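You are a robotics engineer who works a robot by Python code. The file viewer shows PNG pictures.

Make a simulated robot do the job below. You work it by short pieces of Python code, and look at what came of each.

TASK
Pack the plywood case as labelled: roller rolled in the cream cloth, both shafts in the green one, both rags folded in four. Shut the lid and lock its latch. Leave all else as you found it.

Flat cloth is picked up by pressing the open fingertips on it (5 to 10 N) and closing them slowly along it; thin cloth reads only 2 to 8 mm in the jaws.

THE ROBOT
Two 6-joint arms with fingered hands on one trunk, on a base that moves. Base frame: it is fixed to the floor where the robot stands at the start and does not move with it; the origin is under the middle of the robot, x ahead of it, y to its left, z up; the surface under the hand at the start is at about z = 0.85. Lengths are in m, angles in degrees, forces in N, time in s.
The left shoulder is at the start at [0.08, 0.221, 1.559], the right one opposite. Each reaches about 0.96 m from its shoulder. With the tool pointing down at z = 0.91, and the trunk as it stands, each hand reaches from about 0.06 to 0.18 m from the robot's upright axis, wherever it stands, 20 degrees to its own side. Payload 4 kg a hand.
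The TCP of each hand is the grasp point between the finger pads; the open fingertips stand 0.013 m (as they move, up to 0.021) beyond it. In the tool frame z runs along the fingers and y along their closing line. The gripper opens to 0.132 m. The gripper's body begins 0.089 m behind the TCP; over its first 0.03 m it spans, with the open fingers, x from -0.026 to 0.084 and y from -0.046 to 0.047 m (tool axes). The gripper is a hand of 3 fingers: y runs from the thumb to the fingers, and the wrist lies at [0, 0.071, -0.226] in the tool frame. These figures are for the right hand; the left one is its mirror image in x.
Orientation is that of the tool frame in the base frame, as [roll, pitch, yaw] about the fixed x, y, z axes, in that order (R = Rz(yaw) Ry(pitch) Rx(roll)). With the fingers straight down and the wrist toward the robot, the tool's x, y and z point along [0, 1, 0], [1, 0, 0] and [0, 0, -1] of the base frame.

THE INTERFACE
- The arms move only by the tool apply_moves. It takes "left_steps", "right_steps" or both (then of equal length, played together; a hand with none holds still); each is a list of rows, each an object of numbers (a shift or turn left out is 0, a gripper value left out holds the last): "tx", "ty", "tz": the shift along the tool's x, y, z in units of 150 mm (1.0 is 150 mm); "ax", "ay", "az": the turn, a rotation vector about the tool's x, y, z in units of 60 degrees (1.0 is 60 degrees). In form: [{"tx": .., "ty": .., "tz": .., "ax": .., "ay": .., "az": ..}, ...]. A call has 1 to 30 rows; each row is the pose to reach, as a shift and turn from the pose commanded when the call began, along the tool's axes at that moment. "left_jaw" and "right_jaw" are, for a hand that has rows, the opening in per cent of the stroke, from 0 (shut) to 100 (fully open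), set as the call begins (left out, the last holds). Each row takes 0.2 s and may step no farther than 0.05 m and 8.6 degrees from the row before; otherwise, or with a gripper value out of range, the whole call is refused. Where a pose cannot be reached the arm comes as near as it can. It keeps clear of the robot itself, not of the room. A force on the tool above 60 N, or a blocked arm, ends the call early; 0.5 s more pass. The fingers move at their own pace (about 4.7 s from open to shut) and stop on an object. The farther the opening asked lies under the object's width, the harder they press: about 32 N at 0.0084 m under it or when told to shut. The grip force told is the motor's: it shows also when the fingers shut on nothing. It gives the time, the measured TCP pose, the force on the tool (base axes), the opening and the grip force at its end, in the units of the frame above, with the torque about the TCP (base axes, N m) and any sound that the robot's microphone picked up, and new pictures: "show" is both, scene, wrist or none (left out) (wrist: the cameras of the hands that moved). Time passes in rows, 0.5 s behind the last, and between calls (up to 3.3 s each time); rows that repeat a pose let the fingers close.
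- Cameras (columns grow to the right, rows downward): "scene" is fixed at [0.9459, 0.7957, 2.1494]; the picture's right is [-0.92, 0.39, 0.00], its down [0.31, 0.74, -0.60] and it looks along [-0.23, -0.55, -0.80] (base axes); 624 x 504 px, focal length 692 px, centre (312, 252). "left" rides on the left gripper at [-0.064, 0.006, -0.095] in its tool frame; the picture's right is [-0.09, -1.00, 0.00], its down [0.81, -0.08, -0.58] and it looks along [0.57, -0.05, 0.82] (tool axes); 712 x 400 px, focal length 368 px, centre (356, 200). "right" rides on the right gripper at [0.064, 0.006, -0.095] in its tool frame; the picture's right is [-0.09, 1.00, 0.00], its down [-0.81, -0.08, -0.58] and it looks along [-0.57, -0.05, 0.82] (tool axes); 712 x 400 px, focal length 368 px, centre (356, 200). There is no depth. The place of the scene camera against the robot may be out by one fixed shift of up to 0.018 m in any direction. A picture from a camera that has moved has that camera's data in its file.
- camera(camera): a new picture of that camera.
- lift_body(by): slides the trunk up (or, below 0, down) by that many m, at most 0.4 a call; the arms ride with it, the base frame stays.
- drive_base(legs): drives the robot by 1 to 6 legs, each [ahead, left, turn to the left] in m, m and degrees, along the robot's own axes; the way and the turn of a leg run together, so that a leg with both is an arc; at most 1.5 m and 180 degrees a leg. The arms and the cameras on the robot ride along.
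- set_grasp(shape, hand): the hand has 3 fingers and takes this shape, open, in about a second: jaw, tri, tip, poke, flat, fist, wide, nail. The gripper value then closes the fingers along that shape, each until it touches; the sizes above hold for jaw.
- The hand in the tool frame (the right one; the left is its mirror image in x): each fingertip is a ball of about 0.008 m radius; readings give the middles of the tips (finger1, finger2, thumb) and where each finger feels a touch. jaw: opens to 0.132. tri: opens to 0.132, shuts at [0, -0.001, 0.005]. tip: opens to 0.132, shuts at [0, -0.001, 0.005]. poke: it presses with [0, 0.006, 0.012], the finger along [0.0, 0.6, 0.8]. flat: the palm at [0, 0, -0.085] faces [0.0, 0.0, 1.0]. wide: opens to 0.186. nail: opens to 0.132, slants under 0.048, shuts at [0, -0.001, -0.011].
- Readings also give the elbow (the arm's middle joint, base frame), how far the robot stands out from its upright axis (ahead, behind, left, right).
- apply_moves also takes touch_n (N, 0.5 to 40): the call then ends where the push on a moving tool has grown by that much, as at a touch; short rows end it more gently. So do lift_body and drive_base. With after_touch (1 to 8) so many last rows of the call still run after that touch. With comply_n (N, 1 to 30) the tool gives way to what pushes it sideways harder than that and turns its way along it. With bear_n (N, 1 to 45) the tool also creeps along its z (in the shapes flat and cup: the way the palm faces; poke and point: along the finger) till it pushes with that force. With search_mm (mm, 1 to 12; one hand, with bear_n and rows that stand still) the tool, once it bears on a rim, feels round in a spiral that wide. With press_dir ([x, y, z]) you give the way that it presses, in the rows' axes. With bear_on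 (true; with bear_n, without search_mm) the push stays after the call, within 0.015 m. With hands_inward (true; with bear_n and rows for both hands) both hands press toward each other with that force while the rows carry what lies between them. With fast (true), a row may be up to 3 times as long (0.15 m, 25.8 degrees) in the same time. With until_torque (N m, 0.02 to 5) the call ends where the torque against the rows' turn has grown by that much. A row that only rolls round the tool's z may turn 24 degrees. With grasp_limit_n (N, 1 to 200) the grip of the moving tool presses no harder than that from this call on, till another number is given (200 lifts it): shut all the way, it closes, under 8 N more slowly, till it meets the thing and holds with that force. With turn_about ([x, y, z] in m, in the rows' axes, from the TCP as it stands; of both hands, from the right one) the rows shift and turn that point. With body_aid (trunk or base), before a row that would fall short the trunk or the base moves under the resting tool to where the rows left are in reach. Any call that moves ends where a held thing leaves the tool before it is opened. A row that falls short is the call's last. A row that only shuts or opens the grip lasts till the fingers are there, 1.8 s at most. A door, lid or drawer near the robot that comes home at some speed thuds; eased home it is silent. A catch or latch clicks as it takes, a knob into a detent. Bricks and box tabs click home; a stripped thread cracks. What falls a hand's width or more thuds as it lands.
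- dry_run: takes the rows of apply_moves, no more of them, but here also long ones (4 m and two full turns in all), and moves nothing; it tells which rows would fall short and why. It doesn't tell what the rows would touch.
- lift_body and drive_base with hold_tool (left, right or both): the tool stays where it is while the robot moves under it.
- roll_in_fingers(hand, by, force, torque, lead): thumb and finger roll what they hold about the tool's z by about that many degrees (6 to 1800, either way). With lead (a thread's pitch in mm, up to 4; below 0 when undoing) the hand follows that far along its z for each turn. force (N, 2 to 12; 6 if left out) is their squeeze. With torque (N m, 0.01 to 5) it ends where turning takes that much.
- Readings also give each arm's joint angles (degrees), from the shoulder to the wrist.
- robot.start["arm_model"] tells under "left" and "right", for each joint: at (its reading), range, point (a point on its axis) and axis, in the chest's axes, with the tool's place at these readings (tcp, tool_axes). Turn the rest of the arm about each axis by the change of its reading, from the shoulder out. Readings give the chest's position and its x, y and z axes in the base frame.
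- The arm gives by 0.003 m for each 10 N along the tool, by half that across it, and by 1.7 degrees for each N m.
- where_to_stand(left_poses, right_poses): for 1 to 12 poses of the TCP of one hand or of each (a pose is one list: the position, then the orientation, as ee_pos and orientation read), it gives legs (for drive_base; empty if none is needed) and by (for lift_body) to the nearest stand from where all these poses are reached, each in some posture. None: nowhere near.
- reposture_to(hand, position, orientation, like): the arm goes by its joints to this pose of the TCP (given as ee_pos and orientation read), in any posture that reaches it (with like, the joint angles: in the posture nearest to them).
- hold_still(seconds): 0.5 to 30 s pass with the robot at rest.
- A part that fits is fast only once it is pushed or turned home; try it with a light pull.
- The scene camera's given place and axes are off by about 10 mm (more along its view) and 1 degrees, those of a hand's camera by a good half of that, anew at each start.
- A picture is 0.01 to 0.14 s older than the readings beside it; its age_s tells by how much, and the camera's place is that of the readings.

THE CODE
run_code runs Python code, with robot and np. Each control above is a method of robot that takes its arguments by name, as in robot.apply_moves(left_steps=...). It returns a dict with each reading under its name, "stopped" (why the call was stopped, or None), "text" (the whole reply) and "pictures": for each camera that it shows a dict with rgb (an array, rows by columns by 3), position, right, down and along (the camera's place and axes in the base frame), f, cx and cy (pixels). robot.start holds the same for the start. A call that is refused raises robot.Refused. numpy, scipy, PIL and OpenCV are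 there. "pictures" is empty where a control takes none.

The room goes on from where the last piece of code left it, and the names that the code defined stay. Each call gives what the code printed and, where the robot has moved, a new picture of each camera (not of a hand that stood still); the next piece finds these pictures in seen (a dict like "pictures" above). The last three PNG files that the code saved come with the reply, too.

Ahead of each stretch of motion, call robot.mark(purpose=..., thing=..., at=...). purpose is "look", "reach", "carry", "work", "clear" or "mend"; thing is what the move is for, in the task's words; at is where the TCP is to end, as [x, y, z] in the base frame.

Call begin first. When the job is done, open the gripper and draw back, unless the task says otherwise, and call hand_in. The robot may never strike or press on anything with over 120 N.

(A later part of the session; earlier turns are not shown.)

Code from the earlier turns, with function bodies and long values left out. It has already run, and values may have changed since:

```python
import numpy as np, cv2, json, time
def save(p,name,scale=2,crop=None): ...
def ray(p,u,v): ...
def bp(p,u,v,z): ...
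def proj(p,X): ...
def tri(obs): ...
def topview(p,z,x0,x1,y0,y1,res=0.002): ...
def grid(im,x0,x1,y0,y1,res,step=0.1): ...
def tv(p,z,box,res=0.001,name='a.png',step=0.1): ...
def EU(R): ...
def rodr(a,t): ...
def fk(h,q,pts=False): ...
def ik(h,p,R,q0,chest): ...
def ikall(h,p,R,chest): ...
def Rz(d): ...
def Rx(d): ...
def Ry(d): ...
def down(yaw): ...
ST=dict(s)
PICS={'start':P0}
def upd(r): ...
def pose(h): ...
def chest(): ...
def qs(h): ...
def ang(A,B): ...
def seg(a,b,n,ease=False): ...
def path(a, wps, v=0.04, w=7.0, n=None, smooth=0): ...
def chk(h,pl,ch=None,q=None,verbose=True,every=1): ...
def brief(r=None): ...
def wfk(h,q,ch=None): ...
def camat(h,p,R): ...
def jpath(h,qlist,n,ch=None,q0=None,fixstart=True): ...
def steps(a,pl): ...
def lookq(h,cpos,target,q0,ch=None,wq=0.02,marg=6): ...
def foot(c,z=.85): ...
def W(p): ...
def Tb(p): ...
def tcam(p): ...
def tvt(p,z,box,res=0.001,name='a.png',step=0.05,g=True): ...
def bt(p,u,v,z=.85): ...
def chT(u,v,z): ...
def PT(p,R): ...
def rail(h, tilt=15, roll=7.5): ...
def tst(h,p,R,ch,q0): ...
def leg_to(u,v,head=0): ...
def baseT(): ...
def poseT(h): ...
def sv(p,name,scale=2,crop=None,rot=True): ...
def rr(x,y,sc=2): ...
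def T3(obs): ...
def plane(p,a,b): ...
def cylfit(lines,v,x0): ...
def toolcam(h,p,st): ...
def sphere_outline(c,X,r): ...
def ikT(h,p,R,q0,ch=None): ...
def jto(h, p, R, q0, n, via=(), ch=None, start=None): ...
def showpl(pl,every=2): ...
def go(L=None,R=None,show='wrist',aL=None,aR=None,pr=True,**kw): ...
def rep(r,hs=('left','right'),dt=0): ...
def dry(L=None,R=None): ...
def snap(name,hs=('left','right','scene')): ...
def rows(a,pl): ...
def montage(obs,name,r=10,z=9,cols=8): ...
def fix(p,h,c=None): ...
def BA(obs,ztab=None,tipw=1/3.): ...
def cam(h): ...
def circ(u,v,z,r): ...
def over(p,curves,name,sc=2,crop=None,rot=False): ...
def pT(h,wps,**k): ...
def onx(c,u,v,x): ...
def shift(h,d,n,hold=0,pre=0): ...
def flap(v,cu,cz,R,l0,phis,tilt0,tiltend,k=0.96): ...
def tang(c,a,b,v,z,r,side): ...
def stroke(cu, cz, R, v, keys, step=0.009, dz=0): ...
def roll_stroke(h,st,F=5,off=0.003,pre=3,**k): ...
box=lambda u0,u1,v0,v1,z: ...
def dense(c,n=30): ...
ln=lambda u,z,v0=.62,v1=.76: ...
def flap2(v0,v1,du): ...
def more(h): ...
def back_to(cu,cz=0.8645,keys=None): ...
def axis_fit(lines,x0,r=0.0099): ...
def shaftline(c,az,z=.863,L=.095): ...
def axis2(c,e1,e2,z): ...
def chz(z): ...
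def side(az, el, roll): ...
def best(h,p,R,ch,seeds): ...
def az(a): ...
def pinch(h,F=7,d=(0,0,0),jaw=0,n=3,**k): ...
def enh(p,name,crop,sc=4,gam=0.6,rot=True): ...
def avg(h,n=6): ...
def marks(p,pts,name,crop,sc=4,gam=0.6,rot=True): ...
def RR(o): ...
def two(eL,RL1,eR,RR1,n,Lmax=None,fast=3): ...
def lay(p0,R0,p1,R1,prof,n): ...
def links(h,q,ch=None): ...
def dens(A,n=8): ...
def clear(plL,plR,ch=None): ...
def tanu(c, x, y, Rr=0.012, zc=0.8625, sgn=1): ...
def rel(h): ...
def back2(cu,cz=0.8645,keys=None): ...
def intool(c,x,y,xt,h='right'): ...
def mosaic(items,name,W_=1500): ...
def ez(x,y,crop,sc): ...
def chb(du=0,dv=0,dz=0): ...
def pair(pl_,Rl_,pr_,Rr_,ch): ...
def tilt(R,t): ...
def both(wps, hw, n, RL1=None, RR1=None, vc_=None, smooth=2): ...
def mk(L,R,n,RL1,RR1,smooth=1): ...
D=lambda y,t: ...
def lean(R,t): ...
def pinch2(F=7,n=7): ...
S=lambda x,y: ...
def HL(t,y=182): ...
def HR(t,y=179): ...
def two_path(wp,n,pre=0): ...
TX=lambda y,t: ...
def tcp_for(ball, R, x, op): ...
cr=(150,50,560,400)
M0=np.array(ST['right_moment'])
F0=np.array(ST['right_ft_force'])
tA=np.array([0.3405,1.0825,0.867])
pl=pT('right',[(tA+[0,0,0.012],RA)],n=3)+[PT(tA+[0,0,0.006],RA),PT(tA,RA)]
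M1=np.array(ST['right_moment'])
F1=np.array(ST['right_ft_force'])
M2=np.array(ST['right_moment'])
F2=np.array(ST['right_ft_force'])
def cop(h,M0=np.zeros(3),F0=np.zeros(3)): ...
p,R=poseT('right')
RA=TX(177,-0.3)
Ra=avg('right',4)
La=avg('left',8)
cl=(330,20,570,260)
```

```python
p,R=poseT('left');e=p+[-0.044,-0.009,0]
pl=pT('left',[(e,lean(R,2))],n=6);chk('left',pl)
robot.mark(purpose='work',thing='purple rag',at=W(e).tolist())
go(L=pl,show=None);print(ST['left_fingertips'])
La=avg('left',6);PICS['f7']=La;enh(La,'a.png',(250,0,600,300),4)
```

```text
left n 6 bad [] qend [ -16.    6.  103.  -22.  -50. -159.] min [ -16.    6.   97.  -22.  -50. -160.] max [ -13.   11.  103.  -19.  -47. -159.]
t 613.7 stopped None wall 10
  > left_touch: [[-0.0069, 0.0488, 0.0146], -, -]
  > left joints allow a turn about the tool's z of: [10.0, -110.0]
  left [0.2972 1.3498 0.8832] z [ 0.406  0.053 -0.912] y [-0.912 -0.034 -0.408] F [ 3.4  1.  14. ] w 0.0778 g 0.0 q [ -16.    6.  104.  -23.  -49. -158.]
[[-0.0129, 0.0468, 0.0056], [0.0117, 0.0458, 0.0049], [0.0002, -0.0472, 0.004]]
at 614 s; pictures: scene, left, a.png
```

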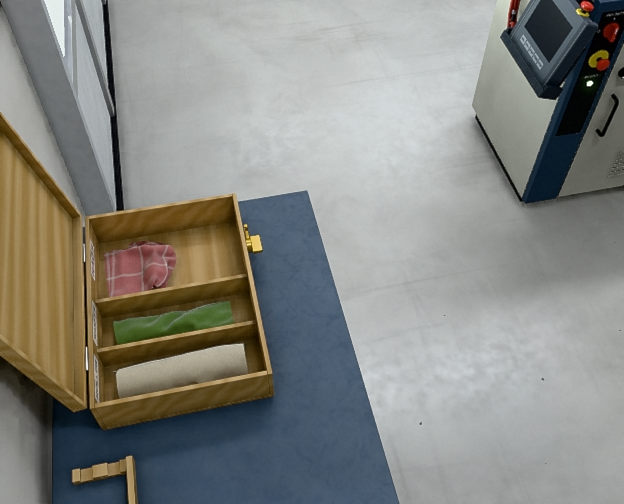

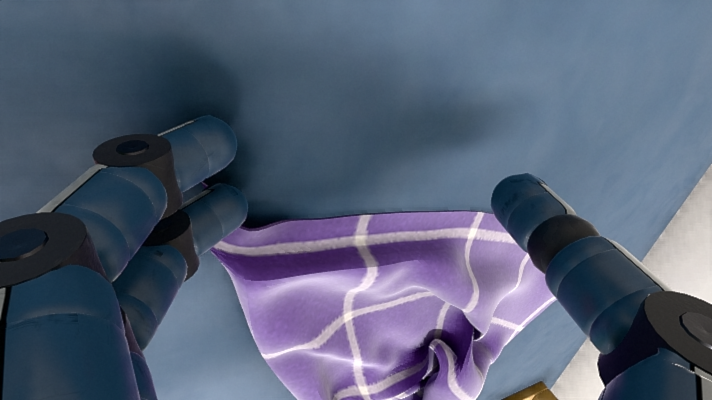

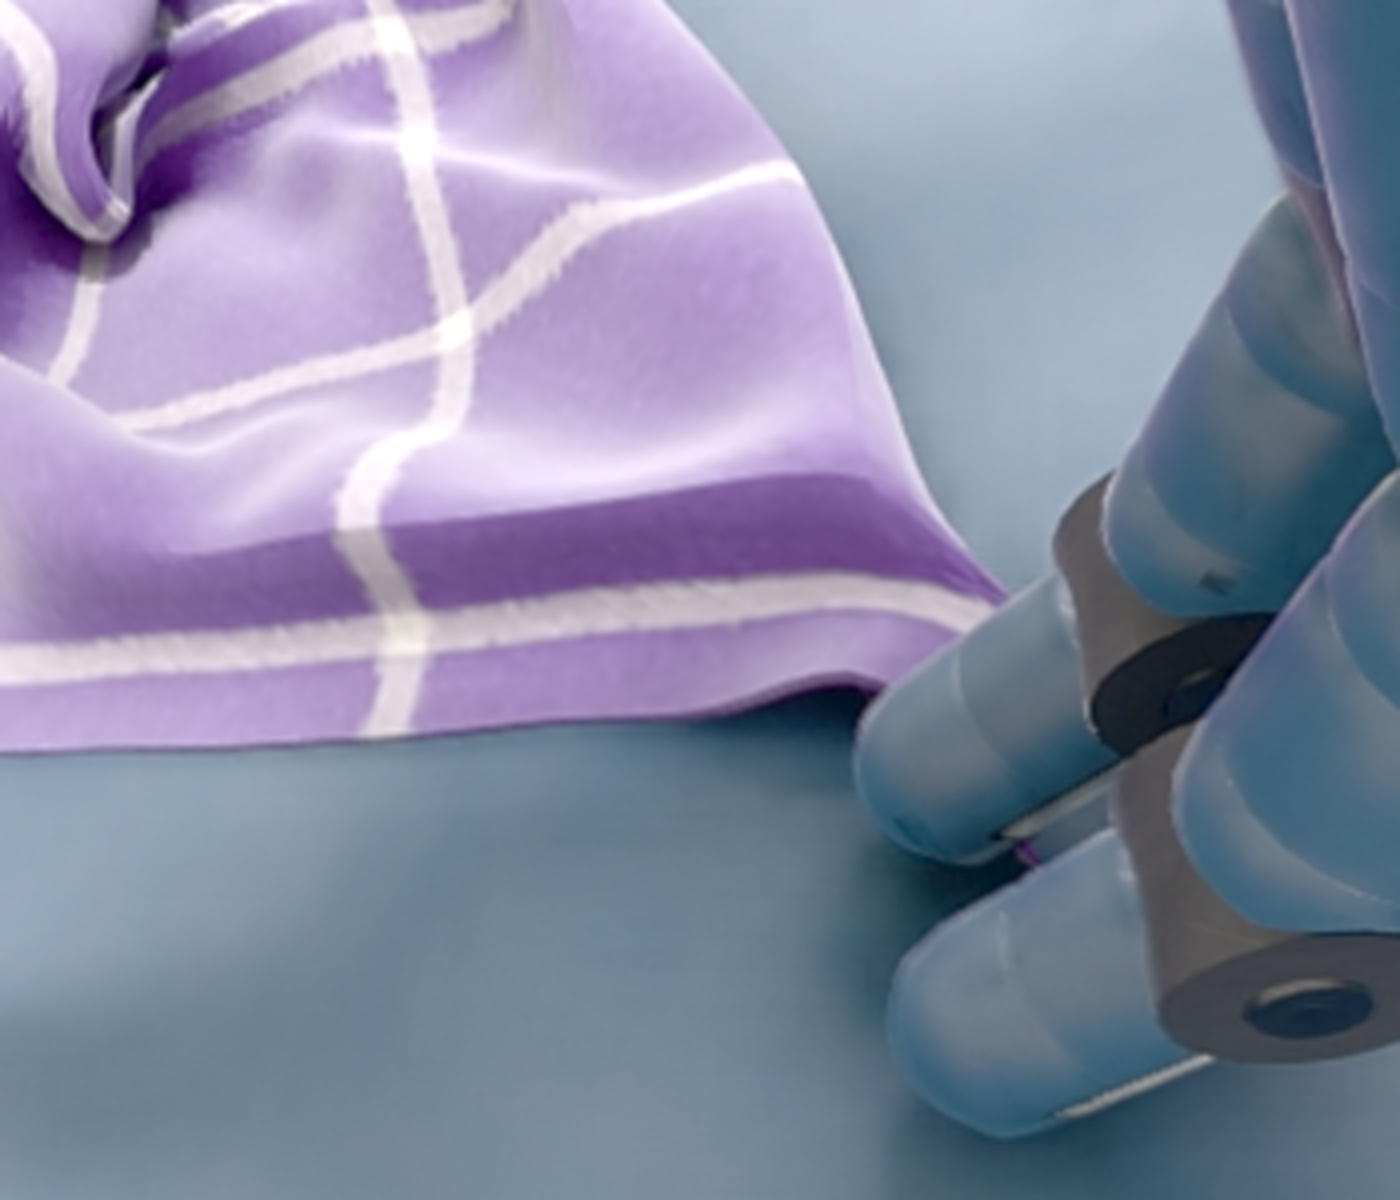

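```python
cl=(250,0,600,300)
for n,(x,y) in dict(tip=(1030,860),a=(880,690),b=(840,675),c=(700,718),d=(390,738),e=(0,752),f=(1005,605),g=(920,480),h=(800,170),X=(455,330)).items():
    print(n,[np.round(bt(La,*ez(x,y,cl,4),z)[:2],4).tolist() for z in (0.852,0.862,0.872)])
tvt(La,0.852,(0.22,0.42,1.19,1.39),0.00025,'a.png',step=0.02)
```

```text
tip [[0.2523, 1.342], [0.2518, 1.3479], [0.2513, 1.3537]]
a [[0.2636, 1.322], [0.2621, 1.3296], [0.2607, 1.3372]]
b [[0.2672, 1.3195], [0.2655, 1.3273], [0.2637, 1.3351]]
c [[0.2809, 1.322], [0.2779, 1.3296], [0.2749, 1.3372]]
d [[0.3157, 1.3182], [0.3097, 1.3262], [0.3037, 1.3341]]
e [[0.3732, 1.3102], [0.3622, 1.3188], [0.3511, 1.3275]]
f [[0.252, 1.3144], [0.2515, 1.3227], [0.2511, 1.3309]]
g [[0.2586, 1.2963], [0.2576, 1.3061], [0.2565, 1.316]]
h [[0.27, 1.2392], [0.268, 1.254], [0.2659, 1.2688]]
X [[0.316, 1.2513], [0.31, 1.265], [0.304, 1.2788]]
at 614 s; pictures: a.png
```

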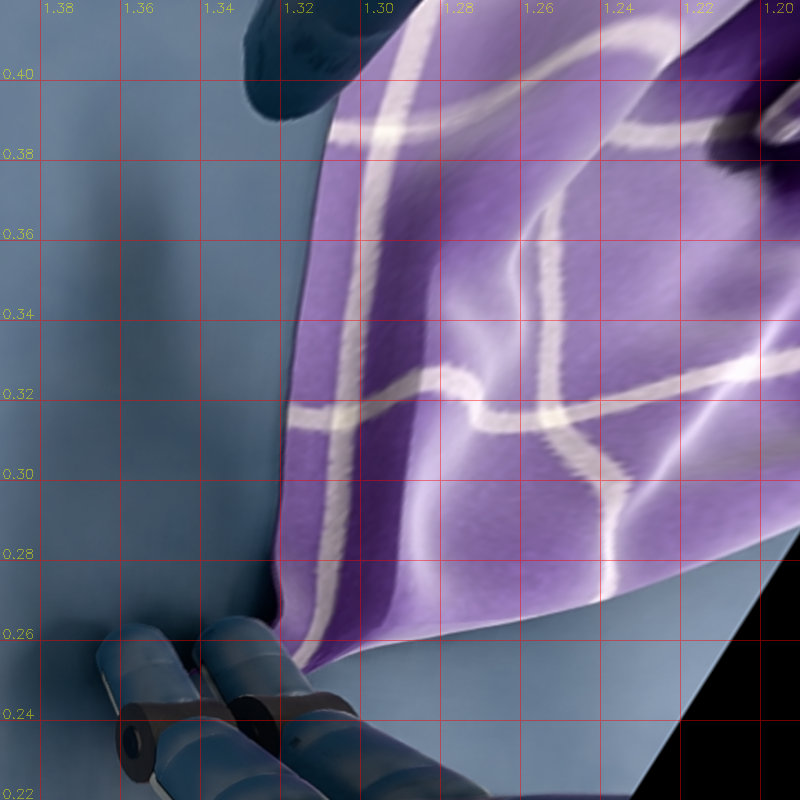

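```python
p0,R0=poseT('left')
tC=np.array([0.278,1.316,0.892]);RC=TX(183,0)
pl=[PT(p0+[0,0,0.014],R0)]+path(PT(p0+[0,0,0.014],R0),[PT(tC+[0.004,0.012,0.008],TX(183,8)),PT(tC,RC)],n=7)
chk('left',pl);print(clear(pl,None))
robot.mark(purpose='reach',thing='purple rag',at=W(tC).tolist())
go(L=pl,left_jaw=24,show=None);print(ST['left_fingertips'],ST['left_moment'])
La=avg('left',6);PICS['f8']=La
p,R=poseT('left')
pts={str(i):(p+R@np.array(f))*[1,1,0]+[0,0,0.852] for i,f in enumerate(ST['left_fingertips'])}
marks(La,pts,'a.png',(150,20,560,370),3)
```

```text
left n 8 bad [] qend [ -16.   19.   96.  -12.  -77. -163.] min [ -16.    7.   96.  -22.  -77. -163.] max [ -16.   19.  105.  -12.  -51. -160.]
[0.27 0.26 0.26 0.25 0.25 0.24 0.24 0.23]
t 616.7 stopped None wall 14
  > left joints allow a turn about the tool's z of: [0.0, -80.0]
  left [0.2759 1.3171 0.8838] z [-0.001  0.01  -1.   ] y [-0.999 -0.049  0.   ] F [-0.3  0.1  0. ] w 0.0313 g 0.0 q [ -17.   18.   97.  -13.  -76. -163.]
[[-0.0116, 0.024, 0.0051], [0.0124, 0.0239, 0.0048], [0.0004, -0.0246, 0.0038]] [-0.03, -0.03, -0.01]
at 617 s; pictures: scene, left, a.png
```

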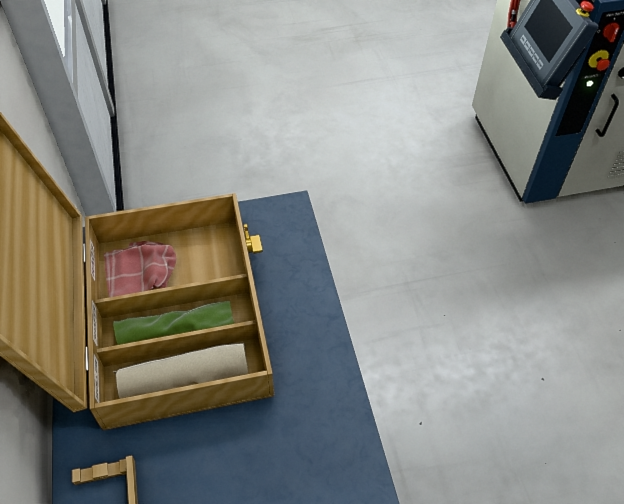

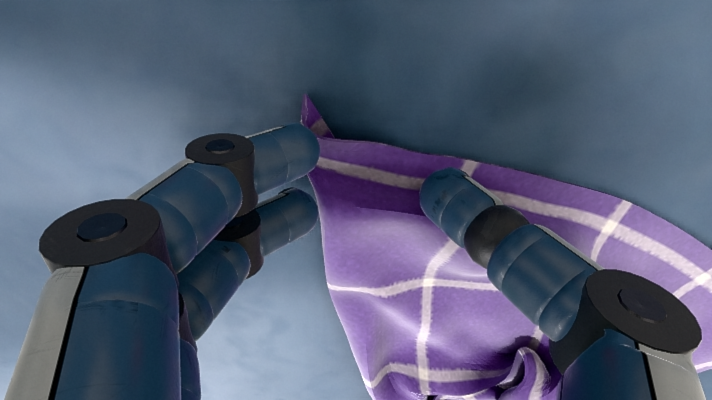

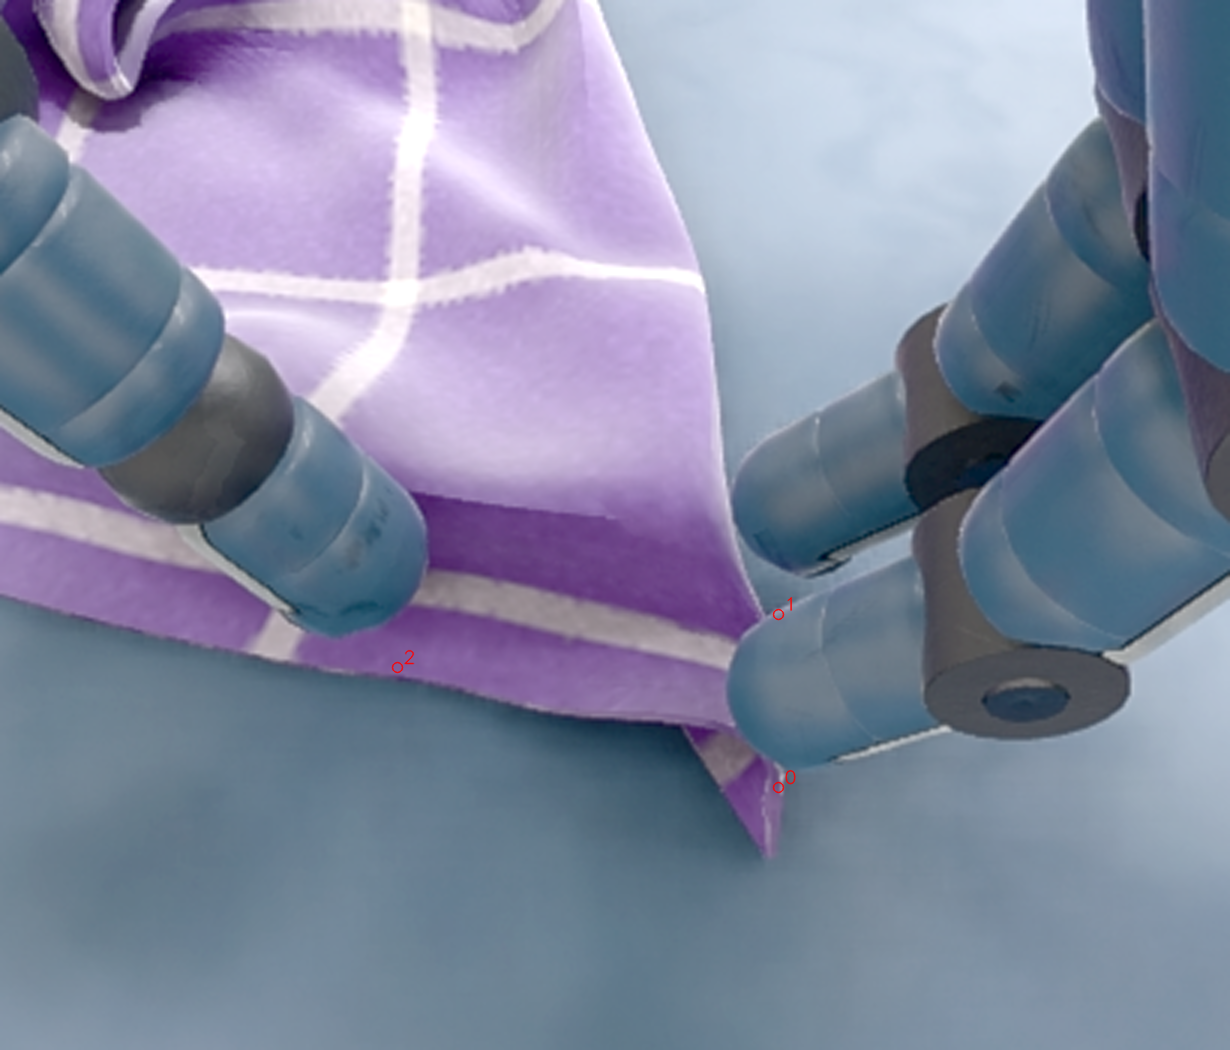

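```python
c8=(150,20,560,370);P7,P8=PICS['f7'],PICS['f8']
for n,a,b in [('X',(455,330),(402,293)),('fold',(800,170),(703,283)),('d',(385,738),(270,657)),('tip',(1035,872),(770,855))]:
    print(n,T3([(P7,*ez(*a,cl,4)),(P8,*ez(*b,c8,3))]))
for n,(x,y) in dict(tip=(770,855),ue=(685,730),e1=(720,728),e2=(560,715),e3=(400,680),f1=(765,615),f2=(728,490),f3=(705,290)).items():
    print(n,[np.round(bt(P8,*ez(x,y,c8,3),z)[:2],4).tolist() for z in (0.852,0.862,0.872)])
print(Tb(np.array(P8['position'])))
```

```text
X (array([0.3183, 1.2468, 0.8486]), [array([ 0.5, -0.3]), array([-0.6,  0.2])])
fold (array([0.2683, 1.2501, 0.8595]), [array([-0.3,  0.3]), array([ 0.4, -0.2])])
d (array([0.3166, 1.3186, 0.8524]), [array([ 1. , -0.5]), array([-1.3,  0.3])])
tip (array([0.2515, 1.3288, 0.8291]), [array([-3.9,  3. ]), array([ 4.1, -2.1])])
tip [[0.2519, 1.3359], [0.2527, 1.3394], [0.2536, 1.343]]
ue [[0.2632, 1.3216], [0.2631, 1.3263], [0.2631, 1.331]]
e1 [[0.2589, 1.3208], [0.2592, 1.3255], [0.2595, 1.3303]]
e2 [[0.2788, 1.3217], [0.2775, 1.3264], [0.2762, 1.3311]]
e3 [[0.2998, 1.3196], [0.2968, 1.3245], [0.2938, 1.3293]]
f1 [[0.2544, 1.3038], [0.2551, 1.3099], [0.2557, 1.3161]]
f2 [[0.2609, 1.2838], [0.2611, 1.2915], [0.2612, 1.2993]]
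f3 [[0.268, 1.2432], [0.2676, 1.2542], [0.2671, 1.2652]]
[0.2625 1.3804 0.9771]
at 617 s; pictures: none, as the robot has not moved
```

```python
tC=np.array([0.2665,1.3075,0.866]);RC=TX(188,1)
robot.mark(purpose='reach',thing='purple rag',at=W(tC).tolist())
pl=[PT(tC+[0,0.002,0.016],RC),PT(tC+[0,0,0.008],RC),PT(tC,RC)]
go(L=pl,left_jaw=21,show=None);M1=np.array(ST['left_moment']);F1=np.array(ST['left_ft_force'])
go(L=[pose('left')]*3,bear_n=7,show=None);print(cop('left',M1,F1))
La=avg('left',4);PICS['f9']=La;enh(La,'a.png',c8,3)
```

```text
t 617.8 stopped None wall 5
  > left joints allow a turn about the tool's z of: [10.0, -80.0]
  left [0.2659 1.3077 0.866 ] z [ 0.016 -0.003 -1.   ] y [-0.99  -0.141 -0.016] F [-0.6 -0.   0. ] w 0.0285 g 0.0 q [ -18.   16.   96.  -17.  -75. -155.]
t 619.0 stopped None wall 5
  > left_mean force: [-1.84, 0.35, 5.51]
  > left_touch: [[-0.0144, 0.0146, 0.012], [0.0092, 0.0144, 0.0119], -]
  > right_mean force: [0.05, -0.75, 7.35]
  > left joints allow a turn about the tool's z of: [10.0, -80.0]
  left [0.2663 1.3072 0.8628] z [ 0.015 -0.003 -1.   ] y [-0.99  -0.141 -0.014] F [-1.7 -0.4  3.2] w 0.0251 g 5.2 q [ -18.   16.   96.  -17.  -74. -155.]
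(array([-0.0192,  0.0092]), array([ 0.3,  1. , -3.2]))
at 619 s; pictures: scene, left, a.png
```

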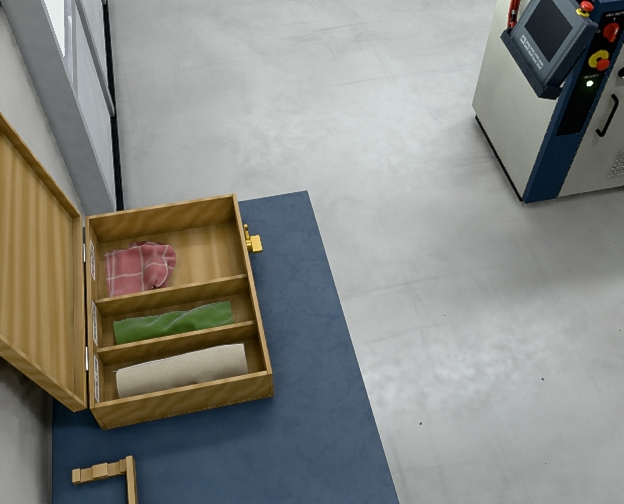

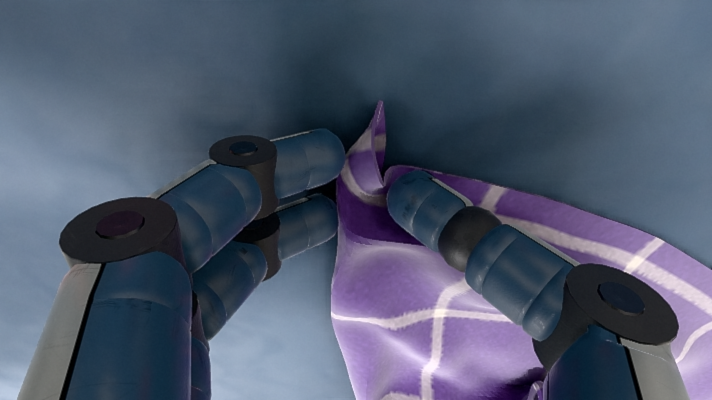

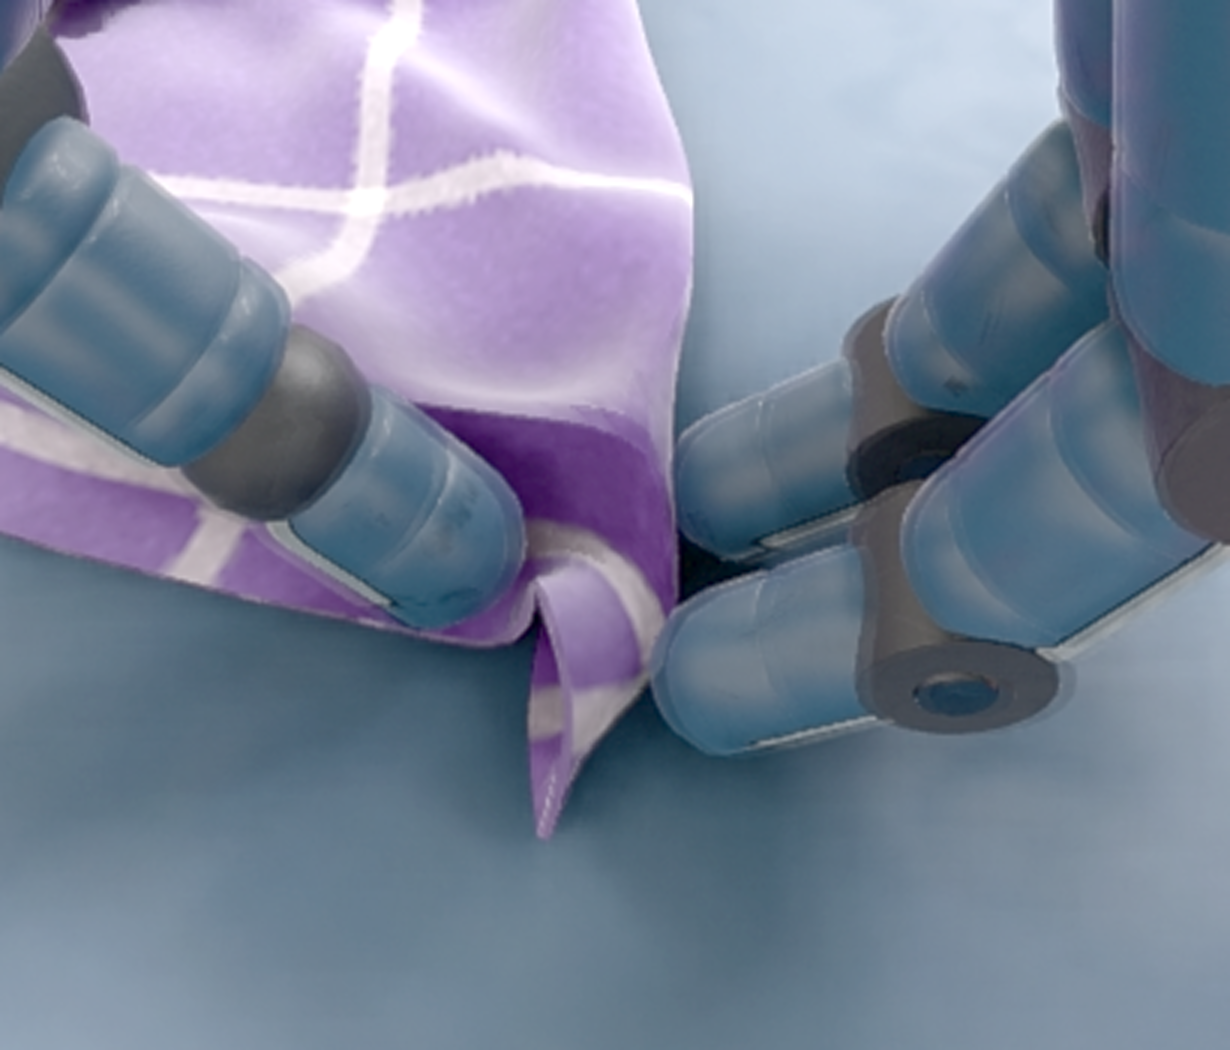

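```python
r=go(L=[pose('left')]*6,left_jaw=0,bear_n=5,show=None);print(ST['left_fingertips'])
La=avg('left',4);PICS['f10']=La;enh(La,'a.png',c8,3)
```

```text
t 621.3 stopped None wall 11
  > left_mean force: [-0.77, -0.85, 6.0]
  > right_mean force: [-0.3, -0.48, 7.37]
  > left joints allow a turn about the tool's z of: [10.0, -80.0]
  left [0.2668 1.3071 0.8635] z [ 0.02  -0.004 -1.   ] y [-0.99  -0.141 -0.019] F [-0.5 -0.7  5.4] w 0.0102 g 31.7 q [ -18.   16.   96.  -17.  -74. -155.]
[[-0.0118, 0.0057, 0.0023], [0.0124, 0.007, 0.0017], [0.0001, -0.0027, -0.0008]]
at 621 s; pictures: scene, left, a.png
```

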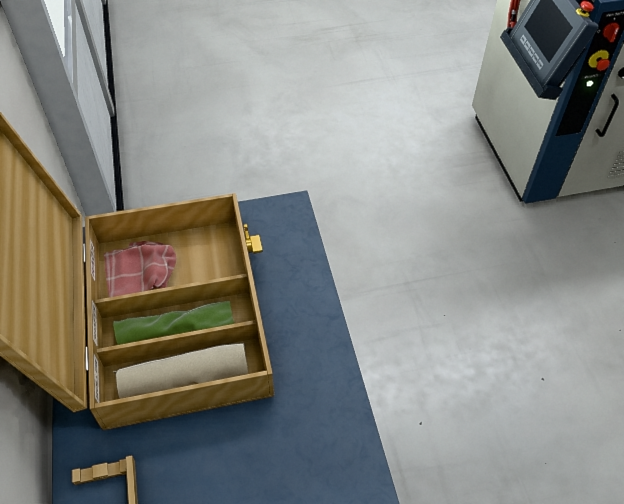

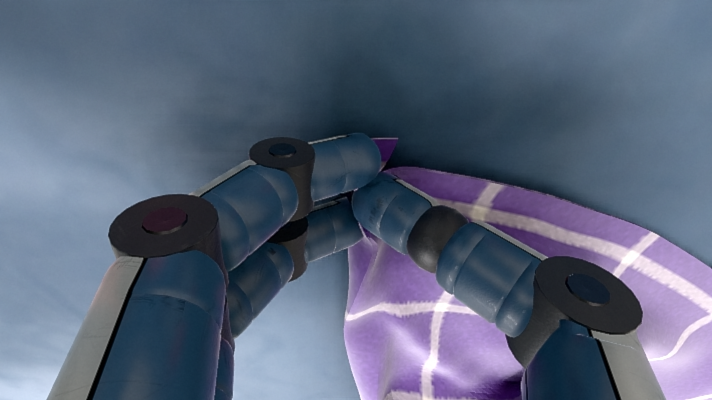

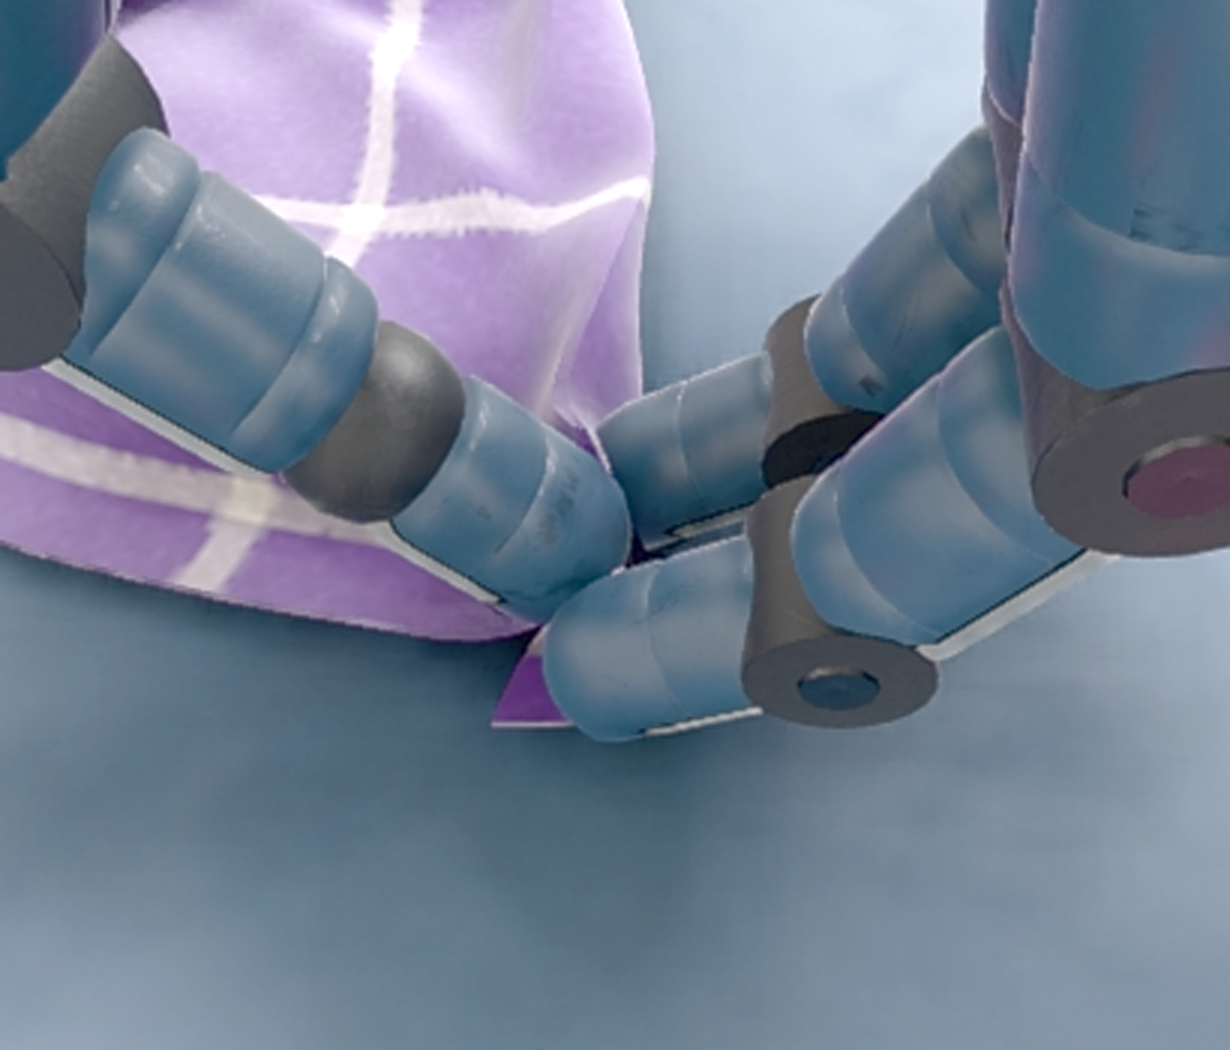

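```python
pL,RL=poseT('left');pR,RR_=poseT('right')
robot.mark(purpose='work',thing='purple rag',at=W(pL+[0,0,0.04]).tolist())
r=go(L=shift('left',[0,0,0.04],4),R=shift('right',[-0.012,-0.002,0.04],4),show=None);print(ST['left_fingertips'],ST['right_fingertips'])
La=avg('left',4);Ra=avg('right',4);PICS['f11']={'left':La,'right':Ra};sv(La,'a.png');sv(Ra,'b.png')
```

```text
t 623.3 stopped None wall 19
  > left joints allow a turn about the tool's z of: [10.0, -70.0]
  > right joints allow a turn about the tool's z of: [90.0, 0.0]
  left [0.2671 1.3073 0.9004] z [ 0.016 -0.003 -1.   ] y [-0.99  -0.141 -0.016] F [-0.1 -0.1 -0.1] w 0.0081 g 32.0 q [ -19.   17.  100.  -17.  -80. -157.]
  right [0.3287 1.0806 0.901 ] z [-0.007  0.004 -1.   ] y [-0.998  0.056  0.007] F [-0.1 -0.8 -0.2] w 0.0 g 32.1 q [  -9.   24.   90.   -8.  -76. -168.]
[[-0.0126, 0.0043, 0.0028], [0.0115, 0.0052, 0.0035], [0.0, -0.0032, -0.002]] [[0.0123, 0.0037, 0.004], [-0.0119, 0.0042, 0.0048], [0.0006, -0.0062, 0.0045]]
at 624 s; pictures: scene, right, left, a.png, b.png
```

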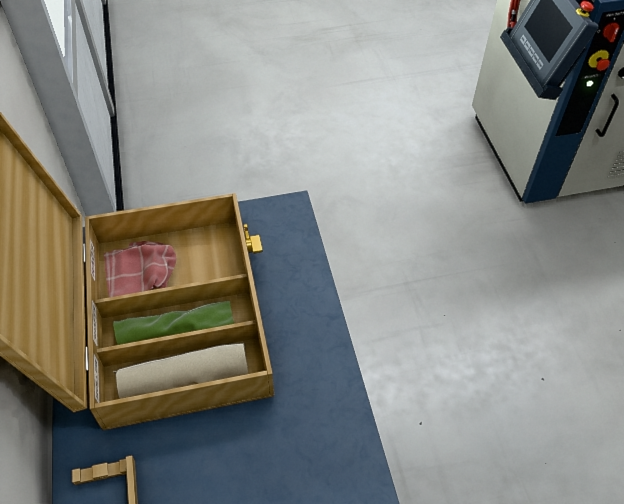

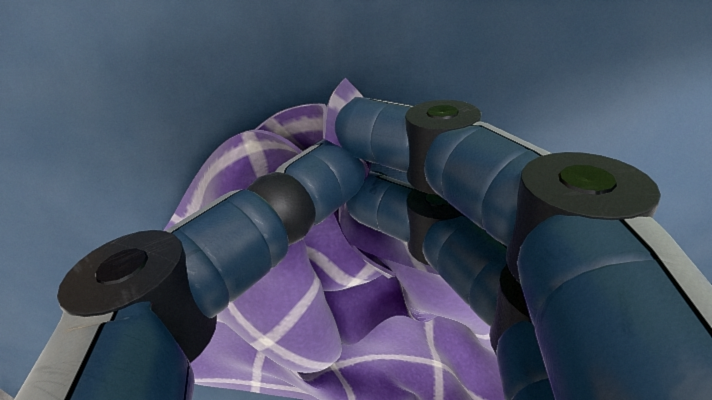

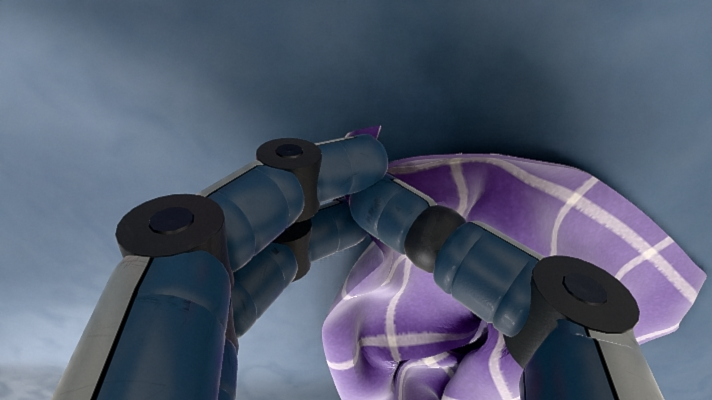

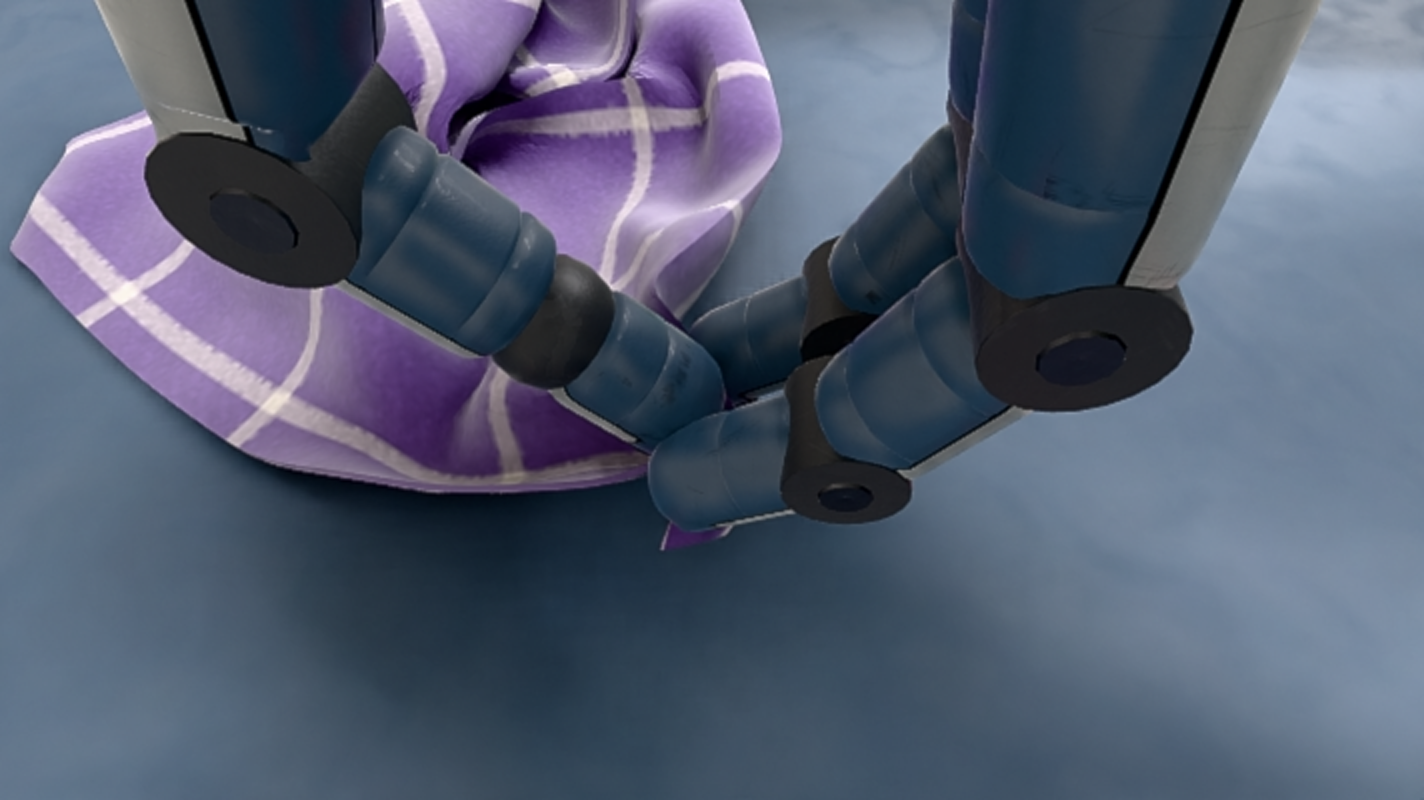

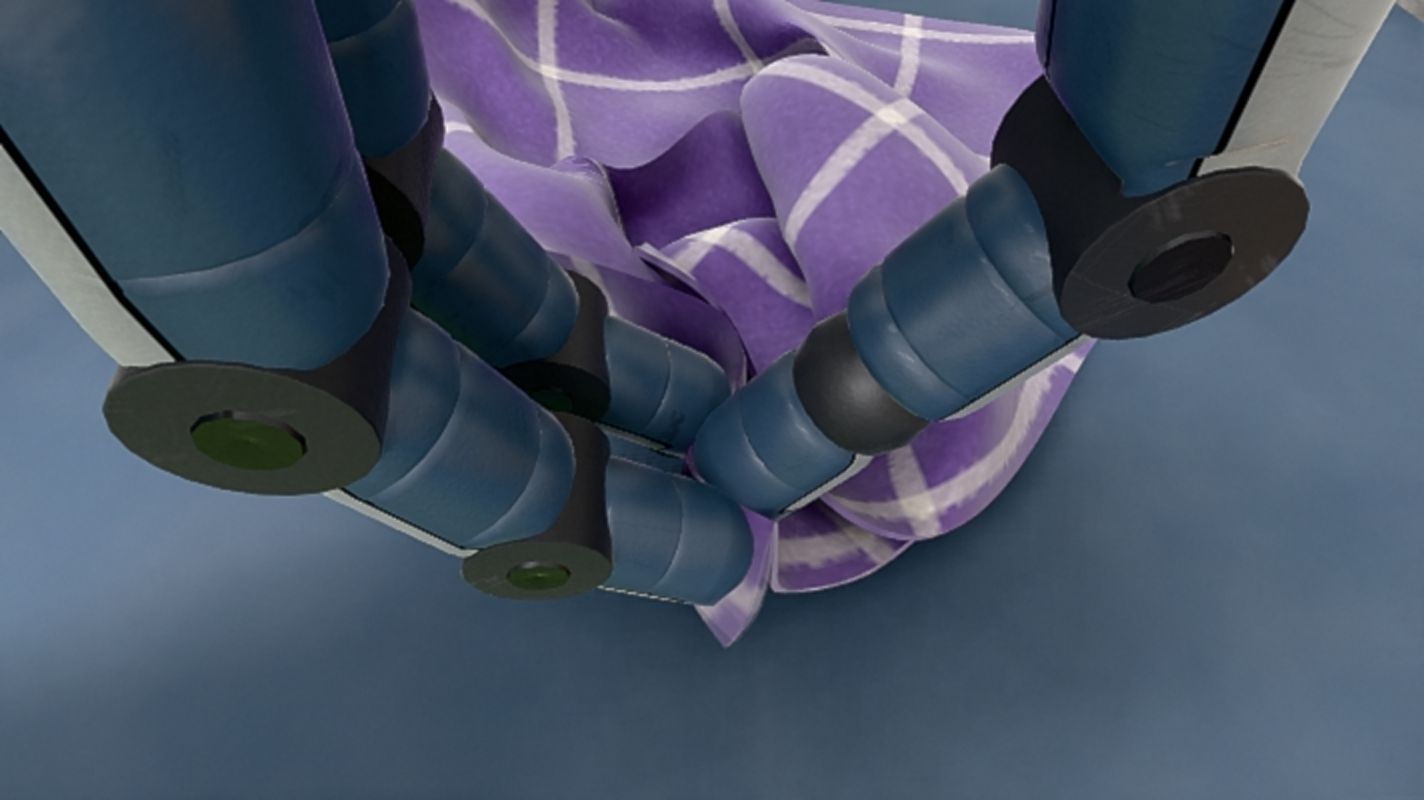

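```python
ch=chest()
for u,z,t in [(0.31,1.17,16),(0.31,1.17,22),(0.31,1.10,12),(0.20,1.09,12),(0.135,0.945,0),(0.135,0.945,8),(0.20,0.97,5),(0.27,0.876,0)]:
    print(u,z,t,pair([u,1.334,z],D(187,t),[u,1.09,z],D(173,t),ch))
print({h:[j['range'] for j in robot.start['arm_model'][h]['joints']] if 'joints' in robot.start['arm_model'][h] else robot.start['arm_model'][h].keys() for h in ('left',)})
```

```text
0.31 1.17 16 ([-16.0, 39.0, 114.0, -17.0, -98.0, -168.0], np.float64(0.0), [-12.0, 38.0, 116.0, -15.0, -99.0, -170.0], np.float64(0.0), np.float64(0.227))
0.31 1.17 22 ([-16.0, 35.0, 118.0, -18.0, -93.0, -168.0], np.float64(0.0), [-13.0, 34.0, 120.0, -16.0, -94.0, -169.0], np.float64(0.0), np.float64(0.227))
0.31 1.1 12 ([-15.0, 33.0, 111.0, -16.0, -93.0, -166.0], np.float64(0.0), [-12.0, 32.0, 113.0, -14.0, -94.0, -168.0], np.float64(0.0), np.float64(0.227))
0.2 1.09 12 ([-19.0, 21.0, 131.0, -19.0, -102.0, -167.0], np.float64(0.0), [-16.0, 20.0, 133.0, -18.0, -103.0, -168.0], np.float64(0.0), np.float64(0.227))
0.135 0.945 0 ([-21.0, 3.0, 127.0, -17.0, -94.0, -160.0], np.float64(0.0), [-17.0, 2.0, 129.0, -15.0, -93.0, -162.0], np.float64(0.0), np.float64(0.227))
0.135 0.945 8 ([-22.0, -2.0, 131.0, -20.0, -85.0, -157.0], np.float64(0.0), [-18.0, -4.0, 133.0, -18.0, -84.0, -160.0], np.float64(0.0), np.float64(0.227))
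0.2 0.97 5 ([-18.0, 11.0, 121.0, -17.0, -90.0, -162.0], np.float64(0.0), [-14.0, 9.0, 123.0, -15.0, -90.0, -163.0], np.float64(0.0), np.float64(0.227))
0.27 0.876 0 ([-15.0, 17.0, 97.0, -14.0, -76.0, -160.0], np.float64(0.0), [-12.0, 15.0, 99.0, -13.0, -76.0, -162.0], np.float64(0.0), np.float64(0.227))
{'left': dict_keys(['at', 'range', 'point', 'axis', 'slides', 'tcp', 'tool_axes'])}
at 624 s; pictures: none, as the robot has not moved
```

```python
print(robot.start['arm_model']['left']['range'])
eL=np.array([0.315,1.332,1.165]);eR=np.array([0.315,1.088,1.165])
a,b=two(eL,D(187,18),eR,D(173,18),14,fast=1.5)
chk('left',a);chk('right',b)
if dry(a,b):
    robot.mark(purpose='work',thing='purple rag',at=W(eL).tolist())
    r=go(L=a,R=b,show=None);print(ST['left_fingertips'],ST['right_fingertips'])
    La=avg('left',4);Ra=avg('right',4);PICS['f12']={'left':La,'right':Ra};sv(La,'a.png');sv(Ra,'b.png')
```

```text
[[-107.0, 107.0], [-66.0, 124.0], [0.0, 0.0], [2.0, 147.0], [-164.0, 164.0], [-115.0, 115.0], [-172.0, 172.0]]
left n 14 bad [] qend [ -16.   37.  114.  -17.  -95. -168.] min [ -18.   18.  100.  -17.  -95. -168.] max [ -16.   37.  114.  -17.  -80. -157.]
right n 14 bad [] qend [ -12.   36.  117.  -15.  -96. -169.] min [ -12.   25.   91.  -15.  -96. -169.] max [  -9.   36.  117.   -8.  -76. -168.]
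t 631.2 stopped None wall 29
  > left joints allow a turn about the tool's z of: [0.0, -60.0]
  > right joints allow a turn about the tool's z of: [60.0, 0.0]
  left [0.3135 1.3319 1.1663] z [ 0.306  0.002 -0.952] y [-0.944 -0.126 -0.304] F [-0.3  0.9 -0.7] w 0.0074 g 32.6 q [ -16.   37.  116.  -18.  -97. -168.]
  right [0.3151 1.0889 1.165 ] z [ 0.306 -0.003 -0.952] y [-0.945  0.118 -0.304] F [-0.8 -0.3 -1.2] w 0.0 g 32.7 q [ -12.   36.  118.  -16.  -97. -170.]
[[-0.0126, 0.0043, 0.0028], [0.0115, 0.0052, 0.0035], [0.0001, -0.0028, -0.0021]] [[0.0123, 0.0037, 0.004], [-0.0119, 0.0042, 0.0048], [-0.0002, -0.0058, 0.003]]
at 632 s; pictures: scene, right, left, a.png, b.png
```

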